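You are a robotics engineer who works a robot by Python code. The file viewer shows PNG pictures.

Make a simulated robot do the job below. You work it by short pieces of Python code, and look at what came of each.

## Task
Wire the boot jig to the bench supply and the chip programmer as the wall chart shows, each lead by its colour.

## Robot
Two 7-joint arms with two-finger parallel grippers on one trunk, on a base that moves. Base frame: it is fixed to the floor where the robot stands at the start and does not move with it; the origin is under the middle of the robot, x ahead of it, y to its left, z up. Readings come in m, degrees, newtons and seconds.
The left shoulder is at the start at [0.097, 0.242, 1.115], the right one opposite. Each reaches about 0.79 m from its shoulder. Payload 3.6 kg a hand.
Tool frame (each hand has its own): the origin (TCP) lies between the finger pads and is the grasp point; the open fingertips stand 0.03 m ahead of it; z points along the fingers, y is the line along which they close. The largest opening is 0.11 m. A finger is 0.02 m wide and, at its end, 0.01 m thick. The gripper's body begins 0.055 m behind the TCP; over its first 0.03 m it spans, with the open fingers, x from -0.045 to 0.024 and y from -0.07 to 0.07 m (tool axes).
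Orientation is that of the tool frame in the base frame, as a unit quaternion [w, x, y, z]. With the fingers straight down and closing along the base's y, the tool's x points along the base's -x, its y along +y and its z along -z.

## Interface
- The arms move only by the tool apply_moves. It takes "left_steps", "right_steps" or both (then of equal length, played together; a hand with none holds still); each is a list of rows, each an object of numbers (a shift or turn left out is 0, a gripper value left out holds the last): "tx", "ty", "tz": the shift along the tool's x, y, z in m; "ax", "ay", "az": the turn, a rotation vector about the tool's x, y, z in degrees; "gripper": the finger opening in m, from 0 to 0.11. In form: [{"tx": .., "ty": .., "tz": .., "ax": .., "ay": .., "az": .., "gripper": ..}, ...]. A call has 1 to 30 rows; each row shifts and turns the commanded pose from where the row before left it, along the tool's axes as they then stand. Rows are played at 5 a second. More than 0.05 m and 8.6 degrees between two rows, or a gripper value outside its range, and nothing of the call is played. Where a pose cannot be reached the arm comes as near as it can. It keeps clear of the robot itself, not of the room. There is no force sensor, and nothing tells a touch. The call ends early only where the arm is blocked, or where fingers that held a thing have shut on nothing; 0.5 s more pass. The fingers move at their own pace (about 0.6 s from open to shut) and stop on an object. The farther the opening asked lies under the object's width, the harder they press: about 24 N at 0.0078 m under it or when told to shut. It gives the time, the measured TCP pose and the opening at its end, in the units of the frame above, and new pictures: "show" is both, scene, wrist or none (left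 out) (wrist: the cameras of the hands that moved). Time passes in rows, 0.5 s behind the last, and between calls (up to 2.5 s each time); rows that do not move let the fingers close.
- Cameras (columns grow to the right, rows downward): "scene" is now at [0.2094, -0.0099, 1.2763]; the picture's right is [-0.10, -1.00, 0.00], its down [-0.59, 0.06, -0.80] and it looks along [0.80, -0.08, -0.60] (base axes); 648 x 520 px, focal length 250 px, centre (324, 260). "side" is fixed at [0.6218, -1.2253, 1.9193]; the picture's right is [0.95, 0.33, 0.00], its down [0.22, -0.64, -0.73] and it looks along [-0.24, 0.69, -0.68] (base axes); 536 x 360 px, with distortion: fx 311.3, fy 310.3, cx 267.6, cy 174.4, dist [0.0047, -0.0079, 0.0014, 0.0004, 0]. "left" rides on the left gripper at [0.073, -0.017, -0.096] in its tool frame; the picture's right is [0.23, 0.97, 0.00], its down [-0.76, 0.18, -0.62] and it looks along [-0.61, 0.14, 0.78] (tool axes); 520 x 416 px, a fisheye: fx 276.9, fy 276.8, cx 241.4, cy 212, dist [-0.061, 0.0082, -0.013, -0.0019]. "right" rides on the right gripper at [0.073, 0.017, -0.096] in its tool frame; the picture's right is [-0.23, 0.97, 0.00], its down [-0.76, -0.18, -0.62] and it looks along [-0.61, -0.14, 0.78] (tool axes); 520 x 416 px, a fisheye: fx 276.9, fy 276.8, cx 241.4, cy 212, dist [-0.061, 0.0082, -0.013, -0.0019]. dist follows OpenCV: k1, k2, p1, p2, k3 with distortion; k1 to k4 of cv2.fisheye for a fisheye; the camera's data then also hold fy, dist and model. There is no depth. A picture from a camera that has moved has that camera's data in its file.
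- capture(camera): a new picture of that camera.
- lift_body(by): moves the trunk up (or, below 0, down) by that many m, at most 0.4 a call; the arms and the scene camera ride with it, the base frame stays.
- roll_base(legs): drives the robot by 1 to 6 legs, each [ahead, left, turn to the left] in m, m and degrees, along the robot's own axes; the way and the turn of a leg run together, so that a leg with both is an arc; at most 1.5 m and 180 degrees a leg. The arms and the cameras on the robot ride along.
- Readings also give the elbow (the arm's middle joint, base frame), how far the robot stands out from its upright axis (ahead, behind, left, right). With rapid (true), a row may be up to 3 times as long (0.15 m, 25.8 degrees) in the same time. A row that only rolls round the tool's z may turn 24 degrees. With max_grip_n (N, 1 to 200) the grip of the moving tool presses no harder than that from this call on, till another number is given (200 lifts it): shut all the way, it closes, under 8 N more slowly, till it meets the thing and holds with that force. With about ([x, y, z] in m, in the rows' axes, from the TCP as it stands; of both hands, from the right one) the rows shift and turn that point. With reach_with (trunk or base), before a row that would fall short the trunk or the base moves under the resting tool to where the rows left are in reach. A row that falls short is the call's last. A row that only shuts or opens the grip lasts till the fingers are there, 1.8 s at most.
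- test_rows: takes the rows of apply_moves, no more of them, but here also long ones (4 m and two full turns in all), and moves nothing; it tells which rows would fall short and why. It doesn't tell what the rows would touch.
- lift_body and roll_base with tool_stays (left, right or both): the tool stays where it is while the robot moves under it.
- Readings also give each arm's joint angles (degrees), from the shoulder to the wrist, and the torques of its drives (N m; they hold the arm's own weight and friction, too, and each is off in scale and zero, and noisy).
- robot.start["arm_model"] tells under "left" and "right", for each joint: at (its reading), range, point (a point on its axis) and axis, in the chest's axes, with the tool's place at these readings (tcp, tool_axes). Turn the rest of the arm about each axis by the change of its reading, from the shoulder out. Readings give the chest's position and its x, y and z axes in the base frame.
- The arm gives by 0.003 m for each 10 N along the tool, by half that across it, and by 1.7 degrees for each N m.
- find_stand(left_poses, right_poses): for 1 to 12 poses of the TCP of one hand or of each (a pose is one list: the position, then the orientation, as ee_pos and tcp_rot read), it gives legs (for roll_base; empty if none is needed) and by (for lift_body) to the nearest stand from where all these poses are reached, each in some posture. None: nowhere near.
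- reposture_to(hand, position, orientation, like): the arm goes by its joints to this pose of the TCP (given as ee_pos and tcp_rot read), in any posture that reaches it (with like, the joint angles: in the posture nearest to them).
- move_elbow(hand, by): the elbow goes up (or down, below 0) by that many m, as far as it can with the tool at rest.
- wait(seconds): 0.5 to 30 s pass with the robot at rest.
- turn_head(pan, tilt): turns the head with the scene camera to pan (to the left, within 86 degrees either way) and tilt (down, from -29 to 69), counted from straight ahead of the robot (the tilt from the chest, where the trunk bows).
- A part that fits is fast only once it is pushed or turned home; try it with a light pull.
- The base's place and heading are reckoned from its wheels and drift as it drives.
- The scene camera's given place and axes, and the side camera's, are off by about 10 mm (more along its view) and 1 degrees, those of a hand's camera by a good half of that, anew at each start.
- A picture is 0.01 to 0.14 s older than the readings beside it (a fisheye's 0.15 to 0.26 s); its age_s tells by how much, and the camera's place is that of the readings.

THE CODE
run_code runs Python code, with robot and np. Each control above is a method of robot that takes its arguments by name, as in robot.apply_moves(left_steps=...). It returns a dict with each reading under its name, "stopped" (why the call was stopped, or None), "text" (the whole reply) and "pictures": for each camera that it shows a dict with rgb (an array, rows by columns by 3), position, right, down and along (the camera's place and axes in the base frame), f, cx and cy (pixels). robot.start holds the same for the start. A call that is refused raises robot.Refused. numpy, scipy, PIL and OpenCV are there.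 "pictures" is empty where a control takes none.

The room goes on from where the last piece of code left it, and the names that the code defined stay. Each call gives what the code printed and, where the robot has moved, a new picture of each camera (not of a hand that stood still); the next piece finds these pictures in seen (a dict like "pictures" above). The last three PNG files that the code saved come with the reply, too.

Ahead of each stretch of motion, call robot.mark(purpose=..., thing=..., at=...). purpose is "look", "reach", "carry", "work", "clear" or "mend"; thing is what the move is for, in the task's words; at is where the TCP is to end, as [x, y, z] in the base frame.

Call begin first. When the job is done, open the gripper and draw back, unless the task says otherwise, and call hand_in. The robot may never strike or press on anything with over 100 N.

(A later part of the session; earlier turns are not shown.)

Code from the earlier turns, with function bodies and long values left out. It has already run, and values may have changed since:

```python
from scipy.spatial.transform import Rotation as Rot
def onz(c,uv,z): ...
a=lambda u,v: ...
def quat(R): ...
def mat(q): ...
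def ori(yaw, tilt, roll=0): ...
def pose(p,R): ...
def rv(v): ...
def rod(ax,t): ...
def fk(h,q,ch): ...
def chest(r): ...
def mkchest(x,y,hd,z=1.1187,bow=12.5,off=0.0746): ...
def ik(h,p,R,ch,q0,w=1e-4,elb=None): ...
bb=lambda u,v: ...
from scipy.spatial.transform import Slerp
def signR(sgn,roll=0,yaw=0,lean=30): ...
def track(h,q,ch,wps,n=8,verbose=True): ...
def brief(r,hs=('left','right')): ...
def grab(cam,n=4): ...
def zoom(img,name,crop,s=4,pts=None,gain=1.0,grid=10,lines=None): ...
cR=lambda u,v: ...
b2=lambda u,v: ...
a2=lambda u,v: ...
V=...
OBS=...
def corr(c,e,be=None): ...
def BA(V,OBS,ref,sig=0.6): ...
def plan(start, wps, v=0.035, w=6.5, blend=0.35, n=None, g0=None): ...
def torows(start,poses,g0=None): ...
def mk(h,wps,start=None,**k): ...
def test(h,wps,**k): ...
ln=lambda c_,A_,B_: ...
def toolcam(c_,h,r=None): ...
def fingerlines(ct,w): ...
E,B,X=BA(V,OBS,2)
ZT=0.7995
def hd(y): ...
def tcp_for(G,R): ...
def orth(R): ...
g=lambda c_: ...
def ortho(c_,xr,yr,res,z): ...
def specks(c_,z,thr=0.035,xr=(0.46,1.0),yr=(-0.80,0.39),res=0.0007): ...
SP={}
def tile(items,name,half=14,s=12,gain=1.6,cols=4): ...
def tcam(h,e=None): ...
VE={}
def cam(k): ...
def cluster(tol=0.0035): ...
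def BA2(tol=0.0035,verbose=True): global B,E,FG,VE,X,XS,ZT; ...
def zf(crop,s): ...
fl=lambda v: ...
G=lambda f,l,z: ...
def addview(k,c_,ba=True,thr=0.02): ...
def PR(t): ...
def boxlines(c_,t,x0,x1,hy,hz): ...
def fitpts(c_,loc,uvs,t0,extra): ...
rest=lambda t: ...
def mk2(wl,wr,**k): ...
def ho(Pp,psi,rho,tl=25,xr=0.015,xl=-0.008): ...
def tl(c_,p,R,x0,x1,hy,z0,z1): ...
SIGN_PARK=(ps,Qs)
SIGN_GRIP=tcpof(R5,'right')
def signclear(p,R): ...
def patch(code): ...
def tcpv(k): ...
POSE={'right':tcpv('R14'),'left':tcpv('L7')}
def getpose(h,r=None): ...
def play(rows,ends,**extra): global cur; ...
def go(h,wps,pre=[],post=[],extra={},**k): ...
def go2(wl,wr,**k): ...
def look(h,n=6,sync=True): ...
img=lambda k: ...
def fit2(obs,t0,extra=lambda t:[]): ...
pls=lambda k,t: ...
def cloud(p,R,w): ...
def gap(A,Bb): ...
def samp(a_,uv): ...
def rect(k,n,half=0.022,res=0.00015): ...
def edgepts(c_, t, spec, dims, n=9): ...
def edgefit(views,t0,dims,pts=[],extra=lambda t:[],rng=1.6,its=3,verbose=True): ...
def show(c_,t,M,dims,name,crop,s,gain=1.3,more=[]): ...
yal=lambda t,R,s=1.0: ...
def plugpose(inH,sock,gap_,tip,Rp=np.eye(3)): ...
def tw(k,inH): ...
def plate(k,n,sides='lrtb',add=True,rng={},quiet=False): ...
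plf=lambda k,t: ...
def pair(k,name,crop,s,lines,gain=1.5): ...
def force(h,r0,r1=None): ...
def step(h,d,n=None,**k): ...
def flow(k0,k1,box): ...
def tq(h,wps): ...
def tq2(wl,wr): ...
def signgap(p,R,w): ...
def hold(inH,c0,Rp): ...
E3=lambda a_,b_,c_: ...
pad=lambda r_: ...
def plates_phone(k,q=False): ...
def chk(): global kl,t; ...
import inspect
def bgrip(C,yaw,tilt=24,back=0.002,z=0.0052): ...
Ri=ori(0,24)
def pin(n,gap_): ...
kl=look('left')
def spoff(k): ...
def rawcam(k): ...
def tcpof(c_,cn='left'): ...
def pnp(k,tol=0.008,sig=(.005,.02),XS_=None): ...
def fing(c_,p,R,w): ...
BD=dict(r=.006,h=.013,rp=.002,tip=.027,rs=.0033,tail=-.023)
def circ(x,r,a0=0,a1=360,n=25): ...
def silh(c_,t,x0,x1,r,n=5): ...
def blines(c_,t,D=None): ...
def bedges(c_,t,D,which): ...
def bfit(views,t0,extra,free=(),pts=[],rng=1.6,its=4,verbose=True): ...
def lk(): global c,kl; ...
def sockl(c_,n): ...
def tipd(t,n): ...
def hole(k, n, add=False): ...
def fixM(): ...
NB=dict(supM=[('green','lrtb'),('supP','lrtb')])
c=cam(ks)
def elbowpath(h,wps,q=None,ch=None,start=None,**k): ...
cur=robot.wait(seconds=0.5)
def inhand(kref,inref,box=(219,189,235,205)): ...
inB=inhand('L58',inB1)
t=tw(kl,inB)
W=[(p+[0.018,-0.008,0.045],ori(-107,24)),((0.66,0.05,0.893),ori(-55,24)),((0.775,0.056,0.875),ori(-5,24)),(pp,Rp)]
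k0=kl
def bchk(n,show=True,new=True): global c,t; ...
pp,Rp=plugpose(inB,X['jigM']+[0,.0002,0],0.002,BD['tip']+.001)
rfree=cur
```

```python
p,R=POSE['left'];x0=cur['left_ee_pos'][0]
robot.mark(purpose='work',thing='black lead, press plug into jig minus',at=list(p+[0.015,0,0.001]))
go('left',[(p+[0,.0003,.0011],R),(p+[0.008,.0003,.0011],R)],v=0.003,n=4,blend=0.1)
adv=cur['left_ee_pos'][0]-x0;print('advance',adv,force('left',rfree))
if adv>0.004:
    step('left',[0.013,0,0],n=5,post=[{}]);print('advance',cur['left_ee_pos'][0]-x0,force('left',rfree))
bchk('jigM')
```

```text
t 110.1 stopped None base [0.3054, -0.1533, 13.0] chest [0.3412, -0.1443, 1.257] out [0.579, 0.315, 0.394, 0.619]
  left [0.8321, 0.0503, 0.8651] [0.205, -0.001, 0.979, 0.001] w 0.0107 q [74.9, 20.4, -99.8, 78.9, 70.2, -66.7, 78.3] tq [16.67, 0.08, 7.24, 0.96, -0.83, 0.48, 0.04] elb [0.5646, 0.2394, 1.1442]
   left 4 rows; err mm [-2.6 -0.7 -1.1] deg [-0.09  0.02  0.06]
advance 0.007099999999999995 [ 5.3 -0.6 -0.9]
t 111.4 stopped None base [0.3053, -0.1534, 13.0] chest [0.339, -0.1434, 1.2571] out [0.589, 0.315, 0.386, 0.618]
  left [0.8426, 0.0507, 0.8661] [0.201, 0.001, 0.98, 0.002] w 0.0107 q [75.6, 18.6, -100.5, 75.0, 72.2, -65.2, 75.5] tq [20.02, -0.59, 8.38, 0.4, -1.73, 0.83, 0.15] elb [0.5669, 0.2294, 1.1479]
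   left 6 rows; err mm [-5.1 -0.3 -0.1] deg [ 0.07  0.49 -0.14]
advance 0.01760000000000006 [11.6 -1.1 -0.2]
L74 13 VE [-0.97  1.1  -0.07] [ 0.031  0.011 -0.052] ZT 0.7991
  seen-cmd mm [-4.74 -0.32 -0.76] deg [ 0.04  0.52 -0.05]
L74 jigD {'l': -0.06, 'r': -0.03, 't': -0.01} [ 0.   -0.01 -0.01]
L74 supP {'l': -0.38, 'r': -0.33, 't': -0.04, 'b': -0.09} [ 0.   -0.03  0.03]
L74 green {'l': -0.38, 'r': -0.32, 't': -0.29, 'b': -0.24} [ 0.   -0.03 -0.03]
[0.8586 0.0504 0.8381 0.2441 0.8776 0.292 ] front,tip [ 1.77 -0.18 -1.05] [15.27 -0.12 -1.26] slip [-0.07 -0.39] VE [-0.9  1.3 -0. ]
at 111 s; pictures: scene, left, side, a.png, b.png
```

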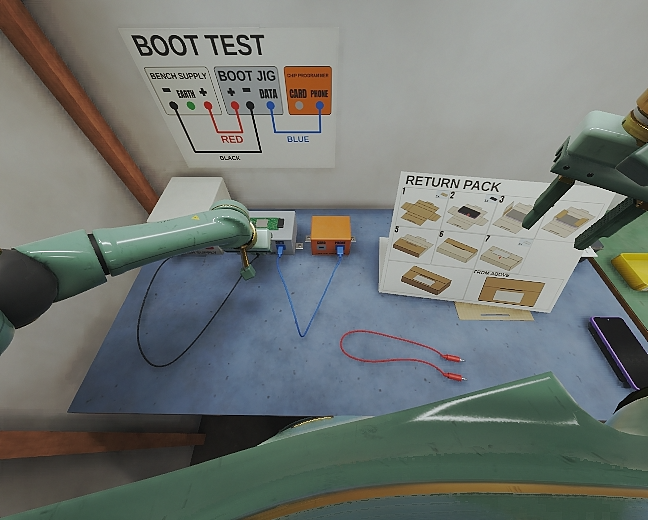

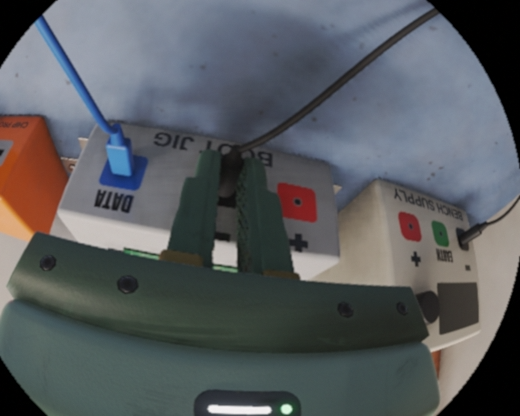

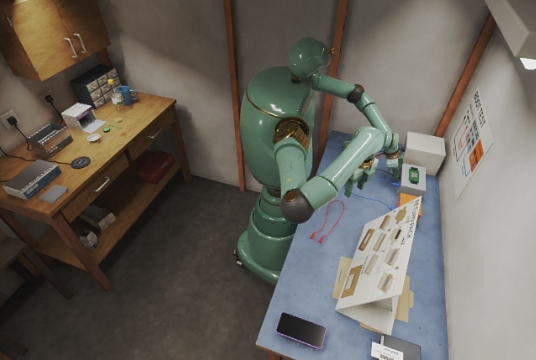

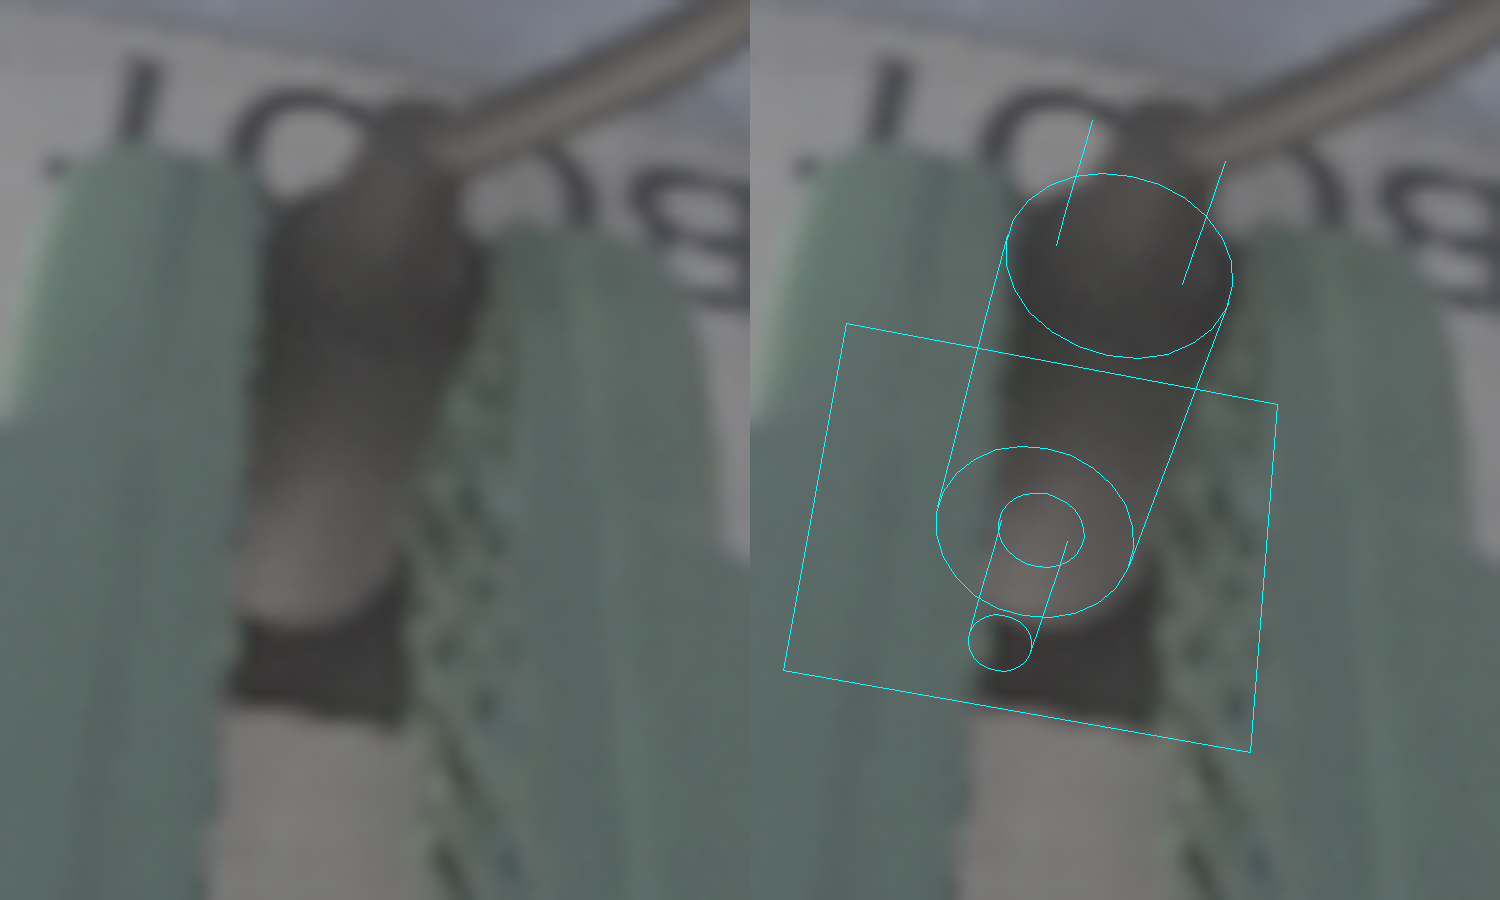

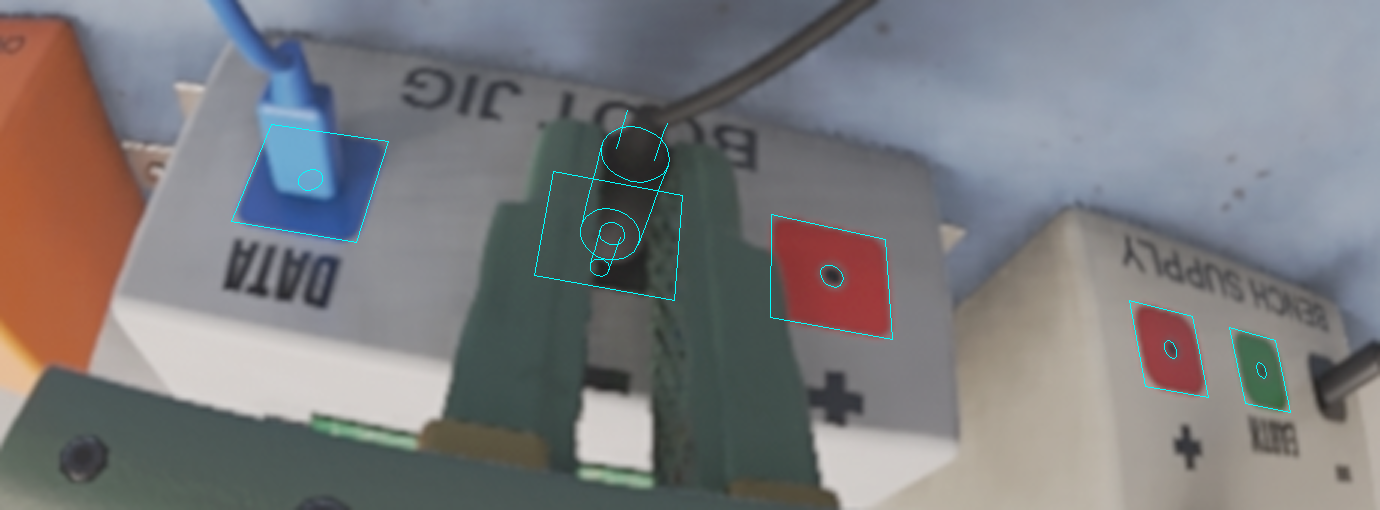

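```python
step('left',[0.0025,0,0],n=1);print('press',cur['left_ee_pos'][0],force('left',rfree))
robot.mark(purpose='work',thing='black lead, light pull at jig minus',at=list(POSE['left'][0]-[0.0025,0,0]))
step('left',[-0.0100,0,0],n=3,post=[{}]);print('pull',cur['left_ee_pos'][0],force('left',rfree))
bchk('jigM',False)
ks=look('scene',n=10);fz=zoom(img(ks),'a.png',(430,345,480,392),18,gain=1.2)
```

```text
t 111.9 stopped None base [0.3053, -0.1534, 13.0] chest [0.3385, -0.1446, 1.2584] out [0.589, 0.315, 0.385, 0.618]
  left [0.8426, 0.0507, 0.8662] [0.2, -0.001, 0.98, 0.002] w 0.0107 q [75.6, 18.5, -100.4, 74.7, 72.5, -65.2, 75.2] tq [21.05, -1.1, 9.27, -1.25, -2.08, 0.95, 0.06] elb [0.5669, 0.2294, 1.1479]
   left 1 rows; err mm [-3.  -0.1  0.7] deg [0.01 0.04 0.12]
press 0.8426 [15.7 -1.1 -1.4]
t 112.7 stopped None base [0.3057, -0.1534, 13.0] chest [0.3419, -0.1446, 1.2581] out [0.588, 0.315, 0.389, 0.619]
  left [0.8421, 0.0506, 0.8656] [0.208, 0.0, 0.978, 0.002] w 0.0107 q [75.4, 19.3, -100.5, 76.7, 70.3, -65.2, 77.3] tq [13.73, -1.54, 5.54, 3.1, 0.57, 0.25, 0.07] elb [0.5673, 0.2303, 1.1489]
   left 4 rows; err mm [ 6.5 -0.2  0.1] deg [ 0.03 -0.9   0.  ]
pull 0.8421 [-5.  -1.6  0.8]
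L75 14 VE [-1.01  0.98 -0.38] [0.146 0.052 0.083] ZT 0.7991
  seen-cmd mm [ 7.12 -0.24 -0.31] deg [ 0.11 -0.67  0.08]
L75 jigD {'l': -0.11, 'r': -0.01, 't': -0.05} [ 0.   -0.05 -0.05]
L75 supP {'l': -0.38, 'r': -0.35, 't': -0.04, 'b': -0.09} [ 0.   -0.02  0.03]
L75 green {'l': -0.32, 'r': -0.36, 't': -0.34, 'b': -0.25} [ 0.    0.02 -0.04]
[0.8586 0.0503 0.838  0.3275 0.251  0.3795] front,tip [ 1.76 -0.27 -1.09] [15.26 -0.19 -1.15] slip [-0.11 -0.47] VE [-1.   1.1 -0.3]
S76 163 VE [-0.02 -0.01 -0.03] [-0.005 -0.    -0.008] ZT 0.7991
at 113 s; pictures: scene, side, a.png
```

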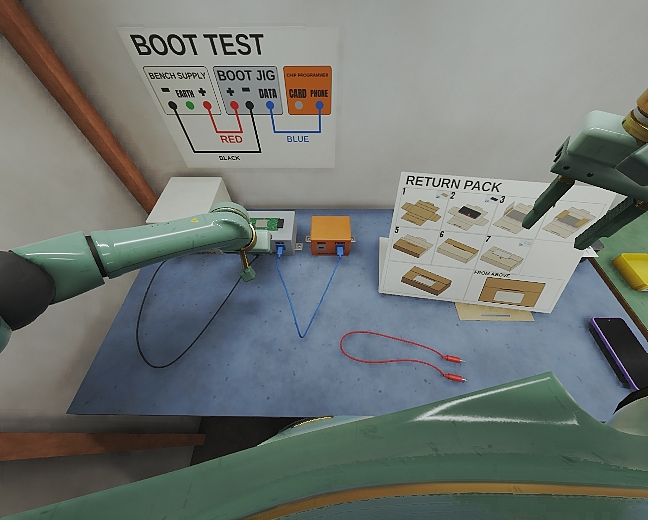

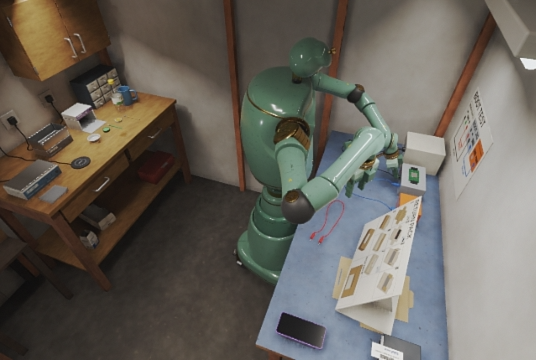

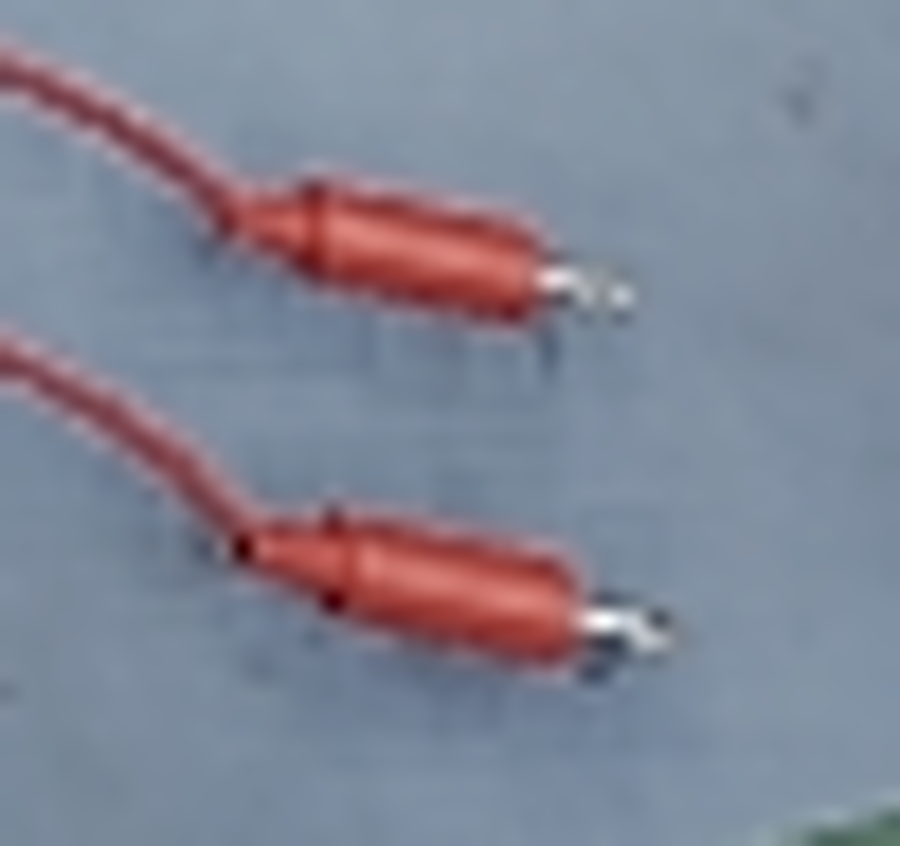

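```python
c=cam(ks);TR={}
for nm,(ce,ti,fr,ta) in dict(red2=[(425,252),(625,292),(535,276),(228,215)],red1=[(455,588),(668,632),(575,614),(238,545)]).items():
    TR[nm],_=bfit([(c,['l','r'])],[*onz(c,fz(*ce),ZT+.006),-103,0],lambda t,D:[(t[2]-ZT-.006)/.0001,t[4]/.2],pts=[(c,'tip',fz(*ti),.4),(c,'h',fz(*fr),.4),(c,'tail',fz(*ta),.5)])
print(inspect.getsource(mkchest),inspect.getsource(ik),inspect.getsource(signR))
print(SIGN_GRIP,SIGN_PARK)
pz=lambda p,R:[*map(float,p),*map(float,quat(R))]
g2=bgrip(TR['red2'],TR['red2'][3]);g1=bgrip(TR['red1'],TR['red1'][3])
Lp=[pz(*g2),pz(g2[0]-g2[1]@[0,0,.03],g2[1]),pz(pin('supP',0),Ri),pz(pin('jigP',0),Ri)]
print(robot.find_stand(left_poses=Lp)['text'])
print(robot.find_stand(left_poses=Lp,right_poses=[pz(*SIGN_PARK[:2]),pz(*SIGN_GRIP[:2])])['text'])
print(cur['right_joint angles'],cur['right_ee_pos'],cur['right_elbow'] if 'right_elbow' in cur else list(cur.keys()))
```

```text
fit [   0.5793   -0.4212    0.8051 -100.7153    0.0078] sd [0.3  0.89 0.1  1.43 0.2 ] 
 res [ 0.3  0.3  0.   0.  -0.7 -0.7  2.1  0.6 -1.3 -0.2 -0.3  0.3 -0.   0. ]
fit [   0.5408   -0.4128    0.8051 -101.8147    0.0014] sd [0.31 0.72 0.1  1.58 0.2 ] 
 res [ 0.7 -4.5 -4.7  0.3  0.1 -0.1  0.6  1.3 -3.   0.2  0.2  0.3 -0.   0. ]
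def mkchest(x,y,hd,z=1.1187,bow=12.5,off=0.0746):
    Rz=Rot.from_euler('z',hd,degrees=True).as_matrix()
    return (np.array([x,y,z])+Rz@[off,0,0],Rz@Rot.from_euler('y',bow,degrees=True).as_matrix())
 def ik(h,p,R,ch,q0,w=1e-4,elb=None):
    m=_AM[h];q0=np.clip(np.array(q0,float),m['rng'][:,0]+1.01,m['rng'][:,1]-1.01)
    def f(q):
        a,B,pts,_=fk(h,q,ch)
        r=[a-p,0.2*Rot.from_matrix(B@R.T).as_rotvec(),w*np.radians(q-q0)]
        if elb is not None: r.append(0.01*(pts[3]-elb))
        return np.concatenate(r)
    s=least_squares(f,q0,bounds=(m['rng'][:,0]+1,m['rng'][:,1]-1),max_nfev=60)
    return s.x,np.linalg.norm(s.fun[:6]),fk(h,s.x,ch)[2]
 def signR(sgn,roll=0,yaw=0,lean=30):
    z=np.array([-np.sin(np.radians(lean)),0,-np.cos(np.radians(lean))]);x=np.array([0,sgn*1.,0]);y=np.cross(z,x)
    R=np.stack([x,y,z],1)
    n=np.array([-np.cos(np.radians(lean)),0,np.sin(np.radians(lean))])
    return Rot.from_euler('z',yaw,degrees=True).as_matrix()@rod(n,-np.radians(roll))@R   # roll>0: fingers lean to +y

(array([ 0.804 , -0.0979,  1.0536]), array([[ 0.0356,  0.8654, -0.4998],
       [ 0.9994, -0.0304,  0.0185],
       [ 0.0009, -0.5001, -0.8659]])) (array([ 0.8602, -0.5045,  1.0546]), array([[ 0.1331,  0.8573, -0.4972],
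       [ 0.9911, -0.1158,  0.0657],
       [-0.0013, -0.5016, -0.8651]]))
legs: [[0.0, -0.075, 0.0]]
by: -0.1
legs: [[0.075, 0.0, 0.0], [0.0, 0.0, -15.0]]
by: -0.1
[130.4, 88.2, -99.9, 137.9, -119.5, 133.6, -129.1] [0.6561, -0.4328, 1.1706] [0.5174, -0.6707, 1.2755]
at 113 s; pictures: scene, side
```

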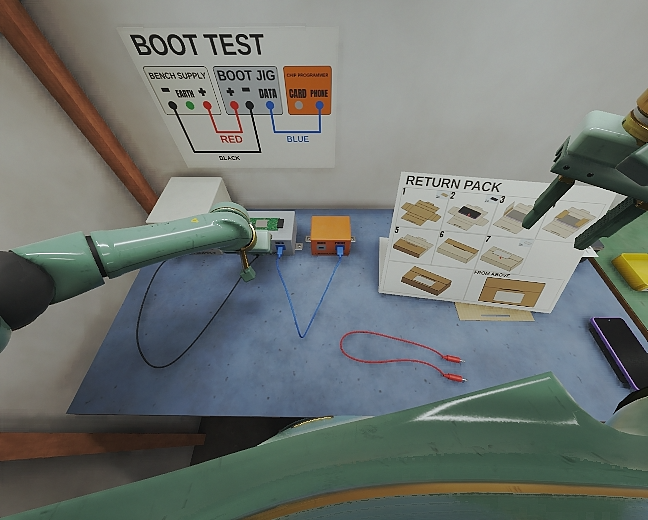

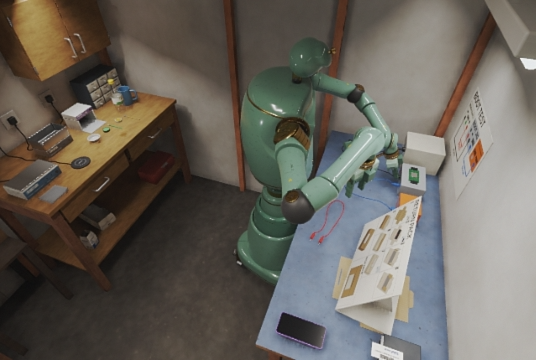

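```python
ch0=chest(cur);b0=np.array([0.3054,-0.1534,0])
def chat(dx,dy,h_):
    Rz=Rot.from_euler('z',h_-13,degrees=True).as_matrix();return (b0+[dx,dy,0]+Rz@(ch0[0]-b0),Rz@ch0[1])
def trk(h,q,ch,wps,n=6):
    p0,Ra,_,_=fk(h,q,ch);out=[]
    for p1,R1 in wps:
        sl=Slerp([0,1],Rot.from_matrix([Ra,R1]))
        for s in np.linspace(0,1,n+1)[1:]: q,e,pts=ik(h,p0+s*(np.array(p1)-p0),sl(s).as_matrix(),ch,q,w=2e-3)
        out.append((q,e,np.linalg.norm(pts[5]-pts[1]),pts));p0,Ra=np.array(p1),R1
    return out
qL=np.array(cur['left_joint angles']);qR=np.array(cur['right_joint angles'])
SG=(SIGN_GRIP[0]+[-0.035,0,0.005],SIGN_GRIP[1])
for h_,dx,dy in[(13,0,0),(5,0,0),(0,0,0),(-5,0,0),(-10,0,0),(5,0,-.04),(0,0,-.04),(13,0,-.08),(8,0,-.08),(0,.02,0),(-5,.02,0)]:
    ch=chat(dx,dy,h_)
    a=trk('left',qL,ch,[g2,(pin('supP',-.007),Ri),g1]);b=trk('right',qR,ch,[SIGN_PARK,(SG[0]-SG[1]@[0,0,.05],SG[1])])
    print(h_,dx,dy,'|',' | '.join('q2 %.0f q4 %.0f e %.3f r %.3f'%(o[0][1],o[0][3],o[1],o[2]) for o in a),'||',' | '.join('q4 %.0f e %.3f r %.3f'%(o[0][3],o[1],o[2]) for o in b))
p,R=POSE['left']
print(tq('left',[(p-R@[0,0,.06],R),((0.66,-0.2,0.93),ori(-55,24)),(g2[0]-g2[1]@[0,0,.03],g2[1]),g2]))
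```

```text
13 0 0 | q2 -22 q4 67 e 0.037 r 0.534 | q2 28 q4 71 e 0.000 r 0.524 | q2 -22 q4 70 e 0.024 r 0.525 || q4 55 e 0.000 r 0.560 | q4 60 e 0.000 r 0.548
5 0 0 | q2 -22 q4 63 e 0.012 r 0.542 | q2 43 q4 81 e 0.000 r 0.494 | q2 -22 q4 67 e 0.001 r 0.532 || q4 36 e 0.000 r 0.588 | q4 41 e 0.000 r 0.583
0 0 0 | q2 -22 q4 63 e 0.000 r 0.542 | q2 55 q4 87 e 0.000 r 0.476 | q2 -19 q4 72 e 0.000 r 0.521 || q4 12 e 0.003 r 0.603 | q4 15 e 0.001 r 0.602
-5 0 0 | q2 -17 q4 69 e 0.000 r 0.529 | q2 63 q4 92 e 0.000 r 0.460 | q2 -15 q4 76 e 0.000 r 0.509 || q4 11 e 0.019 r 0.603 | q4 23 e 0.019 r 0.599
-10 0 0 | q2 -12 q4 74 e 0.000 r 0.515 | q2 70 q4 96 e 0.000 r 0.445 | q2 -11 q4 81 e 0.000 r 0.496 || q4 11 e 0.034 r 0.603 | q4 31 e 0.038 r 0.594
5 0 -0.04 | q2 -20 q4 70 e 0.000 r 0.525 | q2 49 q4 78 e 0.000 r 0.504 | q2 -17 q4 78 e 0.000 r 0.502 || q4 42 e 0.000 r 0.581 | q4 15 e 0.001 r 0.603
0 0 -0.04 | q2 -15 q4 75 e 0.000 r 0.512 | q2 58 q4 84 e 0.000 r 0.487 | q2 -13 q4 83 e 0.000 r 0.490 || q4 22 e 0.000 r 0.600 | q4 21 e 0.018 r 0.601
13 0 -0.08 | q2 -20 q4 73 e 0.000 r 0.517 | q2 37 q4 62 e 0.000 r 0.545 | q2 -16 q4 82 e 0.000 r 0.491 || q4 61 e 0.000 r 0.546 | q4 33 e 0.000 r 0.592
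8 0 -0.08 | q2 -15 q4 78 e 0.000 r 0.504 | q2 46 q4 69 e 0.000 r 0.527 | q2 -12 q4 86 e 0.000 r 0.480 || q4 52 e 0.000 r 0.564 | q4 13 e 0.008 r 0.603
0 0.02 0 | q2 -22 q4 67 e 0.000 r 0.534 | q2 58 q4 92 e 0.000 r 0.459 | q2 -20 q4 74 e 0.000 r 0.514 || q4 37 e 0.000 r 0.588 | q4 38 e 0.000 r 0.586
-5 0.02 0 | q2 -18 q4 72 e 0.000 r 0.521 | q2 65 q4 97 e 0.000 r 0.443 | q2 -16 q4 78 e 0.000 r 0.502 || q4 12 e 0.004 r 0.603 | q4 26 e 0.007 r 0.598
left hand would fall short: row 3, 4 (row 3: joint 2 at its end (1 is at the shoulder); short by 0.035 m and 7.0 degrees; no clear posture reaches the last pose from here; it does with the base -0.071 m ahead and -0.071 to the left; with reach_with the robot looks for a place from which the rows are in reach)
at 113 s; pictures: scene, side
```

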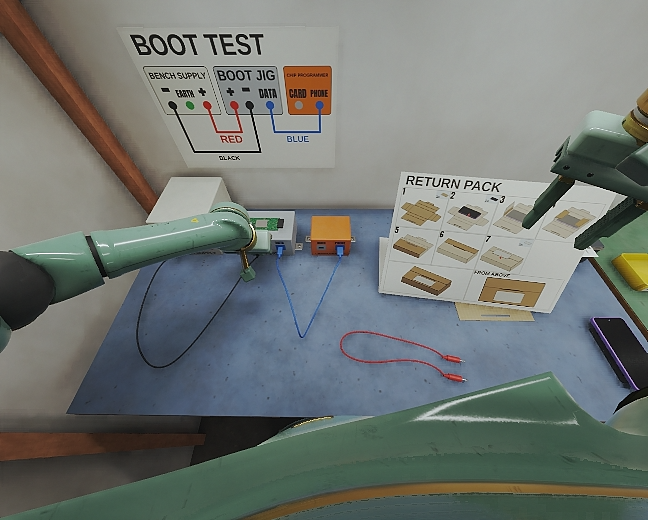

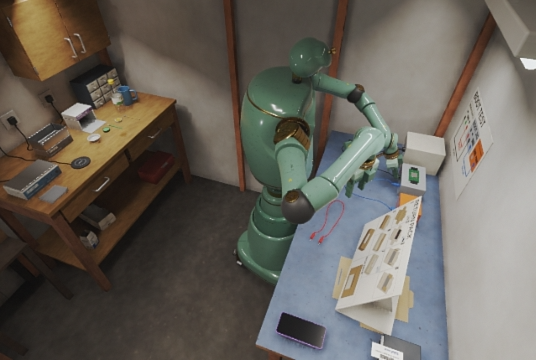

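```python
p,R=POSE['left'];POSE['left']=(p+[-0.003,0,0.001],R);p,R=POSE['left']
robot.mark(purpose='clear',thing='black lead at jig minus',at=list(p-R@[0,0,.07]))
go('left',[(p-R@[0,0,.07],R)],pre=[{'gripper':0.028}],n=4)
robot.mark(purpose='reach',thing='red lead, first plug',at=list(g2[0]))
cur=robot.roll_base(legs=[[-0.0191,-0.0828,0]]);brief(cur,('left','right'))
```

```text
t 114.8 stopped None base [0.3054, -0.1534, 13.0] chest [0.3417, -0.144, 1.2569] out [0.559, 0.315, 0.419, 0.619]
  left [0.8088, 0.0483, 0.9307] [0.208, 0.0, 0.978, 0.002] w 0.0275 q [81.4, 25.9, -99.2, 93.2, 75.1, -75.9, 86.5] tq [15.14, 0.52, 6.41, 1.05, -0.25, 0.07, 0.07] elb [0.56, 0.2656, 1.182]
   left 5 rows; err mm [-2.8 -1.9  0.5] deg [-0.06 -0.27 -0.08]
t 116.1 stopped None base [0.3039, -0.2365, 12.6] chest [0.338, -0.2269, 1.2572] out [0.559, 0.313, 0.421, 0.617]
  left [0.8088, -0.0331, 0.9304] [0.208, -0.001, 0.978, 0.0] w 0.0275 q [81.4, 26.0, -99.1, 93.2, 75.2, -75.6, 86.2] tq [14.76, 0.44, 6.47, 1.52, -0.35, 0.19, 0.04] elb [0.5551, 0.1803, 1.1803]
  right [0.6546, -0.5158, 1.1725] [0.001, 0.301, 0.954, 0.003] w 0.0499 q [130.4, 88.2, -99.9, 137.9, -119.5, 133.6, -129.1] tq [6.41, -3.93, 3.4, -2.4, -0.01, 0.01, -0.05] elb [0.5126, -0.7557, 1.2719]
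at 116 s; pictures: scene, right, left, side
```

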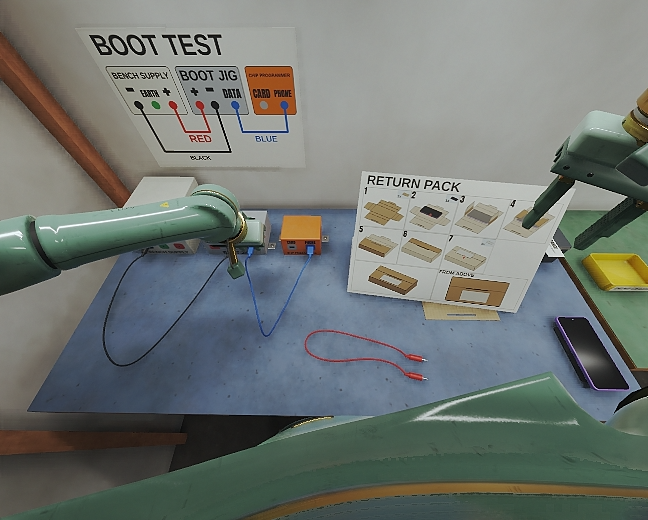

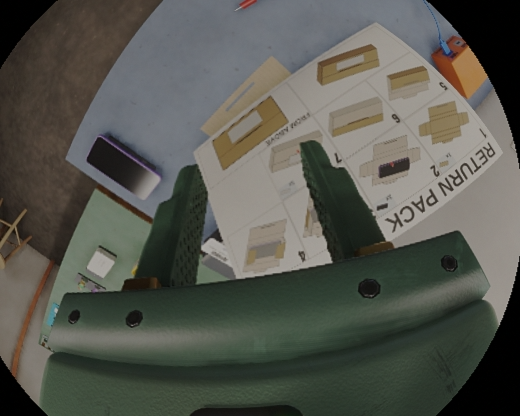

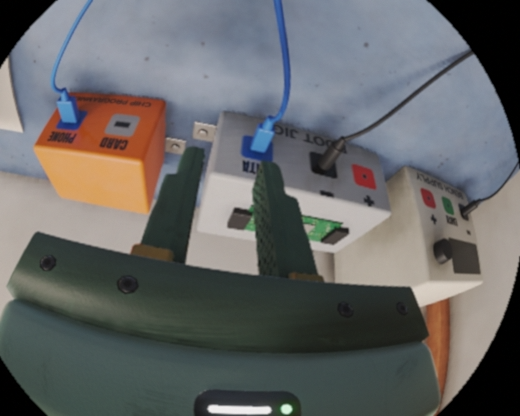

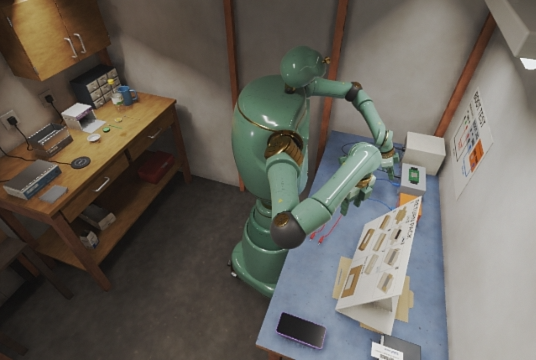

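```python
STAND=3
def addview(k,c_,ba=True,thr=0.02):
    V[k]=(c_,c_['cam'],STAND);ck=cam(k);p=ck['position']
    SP[k]=specks(ck,ZT,thr=thr,xr=(0.465,0.87),yr=(max(-0.8,p[1]-0.4),min(0.385,p[1]+0.4)),res=0.0006)
    if ba: BA2(0.0025,False);print(k,len(SP[k]),'VE',np.round(VE[k][:3]*1000,2),np.round(np.degrees(VE[k][3:]),3),'ZT %.4f'%ZT)
ks=look('scene',n=10);BA2(0.005,False);BA2(0.0025,False);print(B[3],VE[ks]*1000)
lk();print(B[3],VE[kl]*1000);print(POSE['left'][0])
def synced(h):
    p,R=getpose(h,cur);be=B[STAND];Rz=rv([0,0,be[2]]);o=np.array([0.15,-0.1,0]);return Rz@(p-o)+o+[be[0],be[1],0],Rz@R
POSE['right']=synced('right');print(synced('left')[0],POSE['right'][0]);POSE['left']=synced('left')
tB=TR['red2'].copy();tB[3]=-102
pg,Rg=bgrip(tB,tB[3],z=0.0055);ph=pg-Rg@[0,0,0.028]
W=[((0.66,-0.22,0.925),ori(-55,24)),(ph,Rg)]
print(elbowpath('left',W,blend=0.5,w=7.5));test('left',W+[(pg,Rg)],blend=0.5,w=7.5)
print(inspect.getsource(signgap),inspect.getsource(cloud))
print([round(float(np.min(signgap(a,b,0.028))),3) for a,b,_ in plan(POSE['left'],W+[(pg,Rg)],blend=.5,w=7.5)])
```

```text
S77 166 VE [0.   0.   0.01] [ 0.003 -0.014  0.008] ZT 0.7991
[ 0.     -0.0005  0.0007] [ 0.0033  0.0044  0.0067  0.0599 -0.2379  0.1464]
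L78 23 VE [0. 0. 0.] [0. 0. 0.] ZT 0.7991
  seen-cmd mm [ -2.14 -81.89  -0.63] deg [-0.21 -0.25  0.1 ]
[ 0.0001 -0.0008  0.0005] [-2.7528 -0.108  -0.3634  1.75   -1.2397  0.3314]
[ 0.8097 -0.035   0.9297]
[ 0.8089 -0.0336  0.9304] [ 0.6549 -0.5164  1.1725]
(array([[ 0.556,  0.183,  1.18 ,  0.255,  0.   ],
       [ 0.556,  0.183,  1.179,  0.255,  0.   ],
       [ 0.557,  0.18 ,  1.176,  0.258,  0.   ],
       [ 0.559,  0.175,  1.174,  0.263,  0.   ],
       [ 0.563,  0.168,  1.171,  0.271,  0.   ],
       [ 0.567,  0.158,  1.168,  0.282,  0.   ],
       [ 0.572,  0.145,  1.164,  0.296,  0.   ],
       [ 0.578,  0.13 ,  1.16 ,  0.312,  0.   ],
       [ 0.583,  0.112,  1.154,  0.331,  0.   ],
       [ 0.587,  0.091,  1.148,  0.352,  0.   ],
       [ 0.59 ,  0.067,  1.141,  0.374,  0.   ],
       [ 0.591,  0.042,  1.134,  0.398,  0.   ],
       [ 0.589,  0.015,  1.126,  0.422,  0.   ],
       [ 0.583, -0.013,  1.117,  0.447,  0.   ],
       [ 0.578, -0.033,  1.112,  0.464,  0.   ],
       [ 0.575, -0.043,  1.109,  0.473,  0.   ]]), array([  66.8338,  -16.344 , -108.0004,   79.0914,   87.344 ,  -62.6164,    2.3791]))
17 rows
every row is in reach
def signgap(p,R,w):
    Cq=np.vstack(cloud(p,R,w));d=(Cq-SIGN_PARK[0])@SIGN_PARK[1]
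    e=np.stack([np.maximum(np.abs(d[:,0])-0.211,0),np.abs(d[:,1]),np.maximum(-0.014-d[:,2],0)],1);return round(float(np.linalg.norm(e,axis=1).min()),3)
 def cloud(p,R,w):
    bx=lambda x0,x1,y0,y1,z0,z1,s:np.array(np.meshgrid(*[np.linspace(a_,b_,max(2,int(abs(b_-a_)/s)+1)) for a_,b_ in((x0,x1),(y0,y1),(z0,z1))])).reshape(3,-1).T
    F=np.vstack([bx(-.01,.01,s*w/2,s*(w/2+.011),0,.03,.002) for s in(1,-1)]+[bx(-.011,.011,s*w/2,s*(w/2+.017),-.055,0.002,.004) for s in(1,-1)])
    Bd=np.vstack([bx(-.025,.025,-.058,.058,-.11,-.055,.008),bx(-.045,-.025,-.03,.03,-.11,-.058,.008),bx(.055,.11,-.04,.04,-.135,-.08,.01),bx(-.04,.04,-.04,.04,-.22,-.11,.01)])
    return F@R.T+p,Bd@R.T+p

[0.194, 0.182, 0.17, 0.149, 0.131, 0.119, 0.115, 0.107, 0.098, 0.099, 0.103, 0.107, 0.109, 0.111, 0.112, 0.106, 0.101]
at 116 s; pictures: scene, side
```

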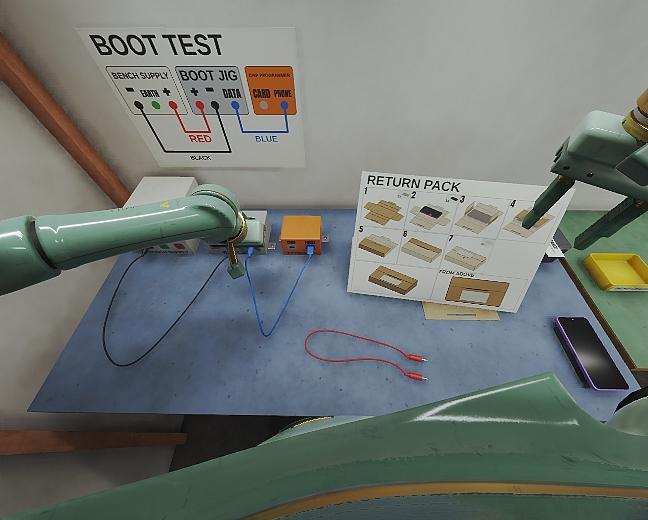

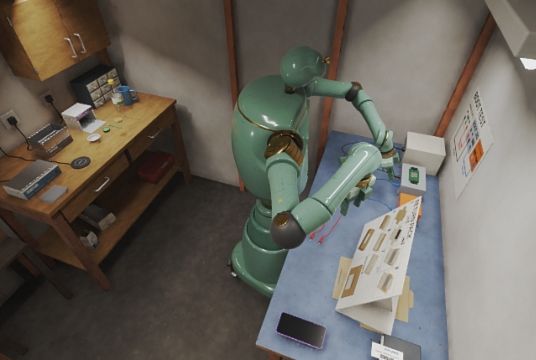

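```python
go('left',W,blend=0.5,w=7.5,post=[{}])
lk();p,R=POSE['left'];print('seen-goal',(p-ph)*1000,np.degrees(Rot.from_matrix(R@Rg.T).as_rotvec()),'VE',VE[kl]*1000);spoff(kl)
t,Dm=bfit([(c,['l','r','f1','f2','b'])],tB,lambda t,D:[(t[2]-ZT-.006)/.0001,t[4]/.2],free=('r','h'))
pair(kl,'a.png',(200,110,265,185),10,blines(c,t),gain=1.3)
```

```text
t 119.7 stopped None base [0.3039, -0.2363, 12.6] chest [0.3395, -0.2278, 1.2575] out [0.378, 0.313, 0.308, 0.619]
  left [0.5822, -0.3977, 0.8583] [0.128, 0.759, 0.617, -0.161] w 0.0275 q [67.4, -16.7, -108.7, 79.5, 87.5, -62.2, 3.4] tq [9.26, -4.33, 5.71, 2.84, -0.01, 0.44, 0.16] elb [0.5753, -0.0445, 1.1124]
   left 17 rows; err mm [-2.4 -1.6  0.7] deg [0.3  0.19 0.16]
L79 16 VE [-0.1   0.05 -3.24] [-0.121  0.48  -0.33 ] ZT 0.7991
  seen-cmd mm [0.05 1.69 0.94] deg [0.06 0.26 0.79]
seen-goal [0.0384 1.8245 0.6906] [-0.0277  0.2437  1.0354] VE [-0.5028 -0.4461 -3.237  -3.9177 12.0875 -7.3543]
[ 0.531 -0.359  0.799] [139.  65.] [-0.1 -0.5 -0. ] 0.05
[ 0.487 -0.386  0.799] [ 88. 105.] [-0.  -0.2 -0. ] 0.136
[ 0.516 -0.327  0.799] [101.  21.] [0.1 0.6 0. ] 0.023
[ 0.522 -0.368  0.799] [128.  79.] [0.  0.1 0. ] 0.027
[ 0.531 -0.359  0.799] [139.  65.] [-0.1 -0.4 -0. ] 0.057
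[ 0.536 -0.351  0.799] [145.  53.] [-0.  -0.2 -0. ] 0.183
[ 0.56  -0.336  0.799] [189.  23.] [-0.1  0.2  0. ] 0.106
[ 0.653 -0.349  0.799] [379.  71.] [-0.1 -0.1 -0. ] 0.034
[ 0.66  -0.458  0.799] [335. 188.] [-0.   0.1 -0. ] 0.105
[ 0.675 -0.381  0.799] [392. 122.] [-0.2 -0.   0. ] 0.02
[ 0.697 -0.447  0.799] [381. 186.] [0.4 0.3 0. ] 0.03
[ 0.707 -0.451  0.799] [388. 190.] [ 0.2  0.  -0. ] 0.04
[ 0.708 -0.418  0.799] [408. 167.] [ 0.  -0.1  0. ] 0.042
fit [   0.5794   -0.4204    0.8051 -101.9604    0.0006    0.0058    0.0129] sd [0.07 0.22 0.1  0.44 0.2  0.08 0.15] 
 res [-0.   0.3 -0.   0.3 -0.3 -0.  -0.3  0.   0.1  0.1  0.1 -0.3 -0.  -0.3  0.4  0.   0. ]
at 120 s; pictures: scene, left, side, a.png
```

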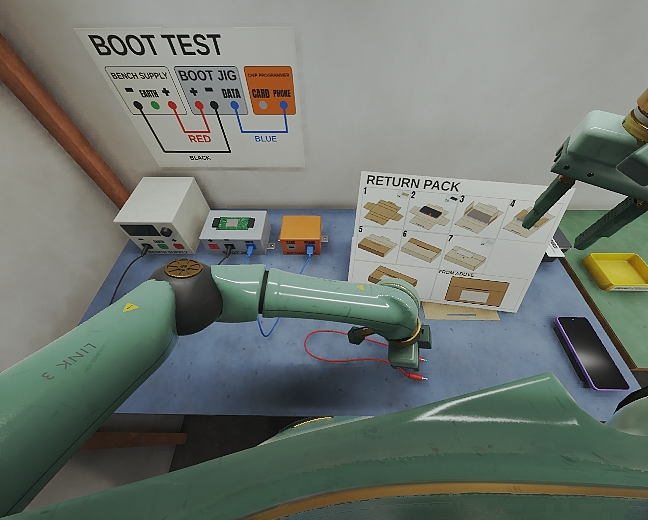

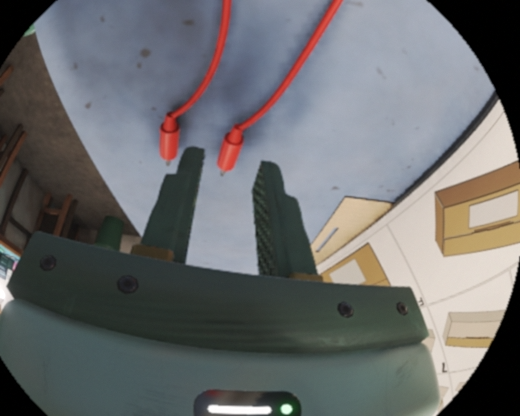

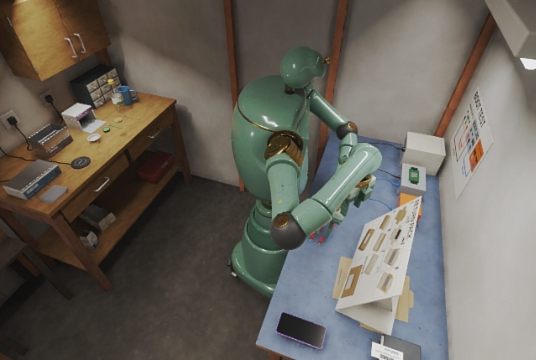

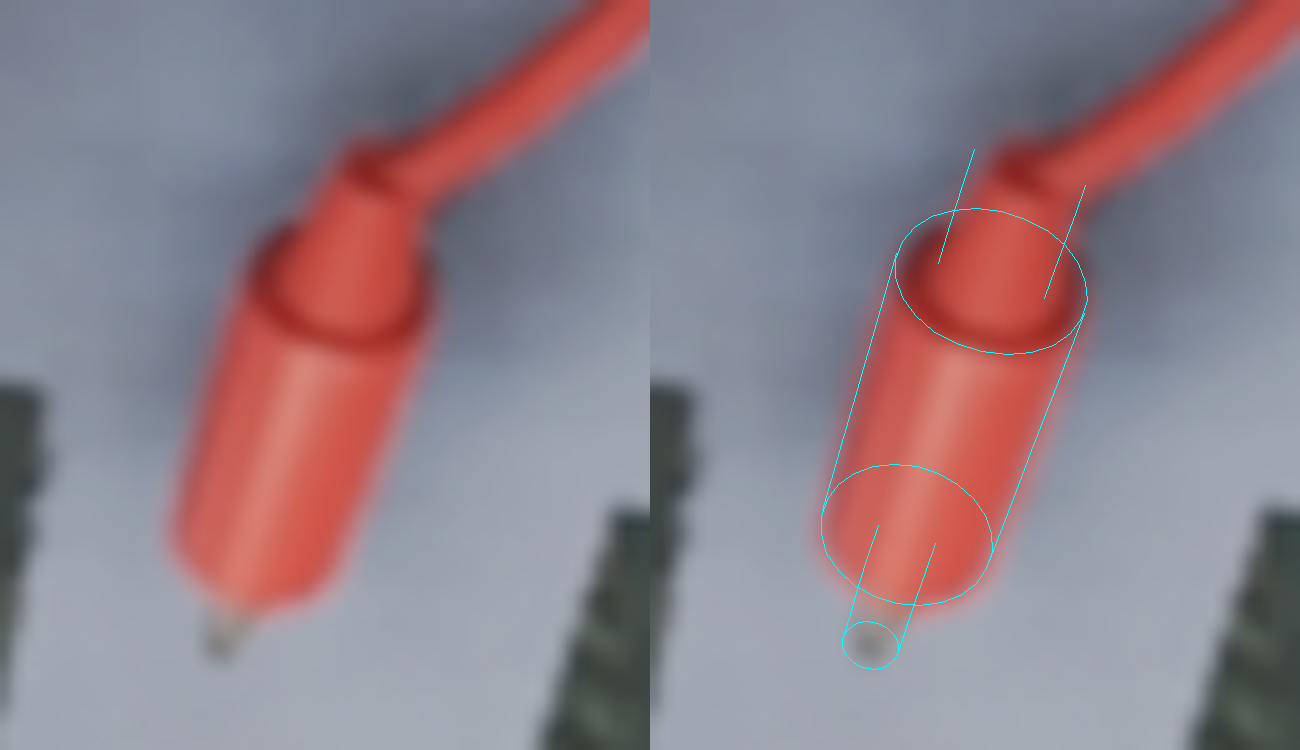

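```python
def settle():
    global cur
    cur=robot.wait(seconds=0.5)
settle();lk();p,R=POSE['left'];print('seen-goal',(p-ph)*1000,np.degrees(Rot.from_matrix(R@Rg.T).as_rotvec()),'VE',VE[kl]*1000)
tB,Dm=bfit([(c,['l','r','f1','f2','b'])],t,lambda t,D:[(t[2]-ZT-.006)/.0001,t[4]/.2],free=('r','h'))
assert np.linalg.norm(tB[:3]-t[:3])<0.002 and np.linalg.norm(p-synced('left')[0])<0.003
pg,Rg=bgrip(tB,tB[3]+0.2,z=0.0051,back=0.0030)
go('left',[(pg,Rg)],n=4,post=[{},{'gripper':0.0}])
lk();p,R=POSE['left'];print('seen-goal',(p-pg)*1000,np.degrees(Rot.from_matrix(R@Rg.T).as_rotvec()),'tip z',((p+R@[0,0,.03])[2]-ZT)*1000)
def inhand2(tB):
    p,R=tcpv(kl);ax=R@[0,1,0];f=np.cross(ax,[0,0,1.]);yaw=np.degrees(np.arctan2(f[1],f[0]))+0.2
    t0=tB.copy();t0[:3]-=ax*((t0[:3]-p)@ax+.0003);t0[3]=yaw
    t,_=bfit([(cam(kl),['f1','f2','b'])],t0,lambda t,D:[(t[2]-ZT-.006)/.0001,t[4]/.2,(t[3]-yaw)/.3,((t[:3]-p)@ax+.0003)/.0001],rng=2)
    print('before closing',R.T@(tB[:3]-p)*1000);return R.T@(t[:3]-p),R.T@PR(t)
inB=inhand2(tB);print(inB[0]*1000,inB[1][:,0]);k0=kl
pair(kl,'a.png',(195,135,270,215),10,blines(c,tw(kl,inB)),gain=1.5)
```

```text
L80 15 VE [-1.19  0.45  1.19] [-0.271  0.115 -0.023] ZT 0.7991
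  seen-cmd mm [-1.69 -4.03 -1.13] deg [-0.16 -0.13 -0.75]
seen-goal [-1.6924 -2.3281 -0.2517] [-0.0996  0.1608  0.3497] VE [-1.3248  0.8369  1.1853 -3.1874  2.7075 -1.5721]
fit [   0.5794   -0.4205    0.8051 -101.8942   -0.0009    0.0058    0.013 ] sd [0.07 0.21 0.1  0.42 0.2  0.07 0.15] 
 res [-0.2  0.2 -0.   0.2 -0.  -0.3  0.  -0.3  0.4 -0.3  0.3 -0.1 -0.1  0.   0.1  0.  -0. ]
t 121.8 stopped None base [0.3039, -0.2363, 12.6] chest [0.3396, -0.2277, 1.2575] out [0.366, 0.313, 0.309, 0.619]
  left [0.5833, -0.4044, 0.832] [0.132, 0.761, 0.614, -0.159] w 0.0104 q [63.6, -18.3, -110.0, 73.8, 85.7, -60.0, -0.8] tq [9.71, -5.08, 5.53, 3.06, 0.1, 0.4, 0.09] elb [0.5689, -0.0581, 1.0965]
   left 6 rows; err mm [0.8 1.2 0.4] deg [ 0.07 -0.35 -0.44]
L81 17 VE [-1.91  0.24  1.29] [-0.123  0.086 -0.057] ZT 0.7991
  seen-cmd mm [ 0.96  0.45 -0.72] deg [ 0.05 -0.27 -0.47]
seen-goal [ 0.9609  0.4525 -0.7191] [ 0.0455 -0.2658 -0.4702] tip z 4.360082359191275
fit [   0.5799   -0.4206    0.8051 -101.8812    0.0494] sd [0.1  0.22 0.1  0.29 0.2 ] 
 res [-0.7 -0.   0.6 -5.7 -0.  -0.  -0.  -0.   0.7 -0.1  0.2  0.3 -0. ]
before closing [-4.0413 -0.832  29.9931]
[-4.0163 -0.3024 29.9932] [-0.9139  0.0049  0.406 ]
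at 122 s; pictures: scene, left, side, a.png
```

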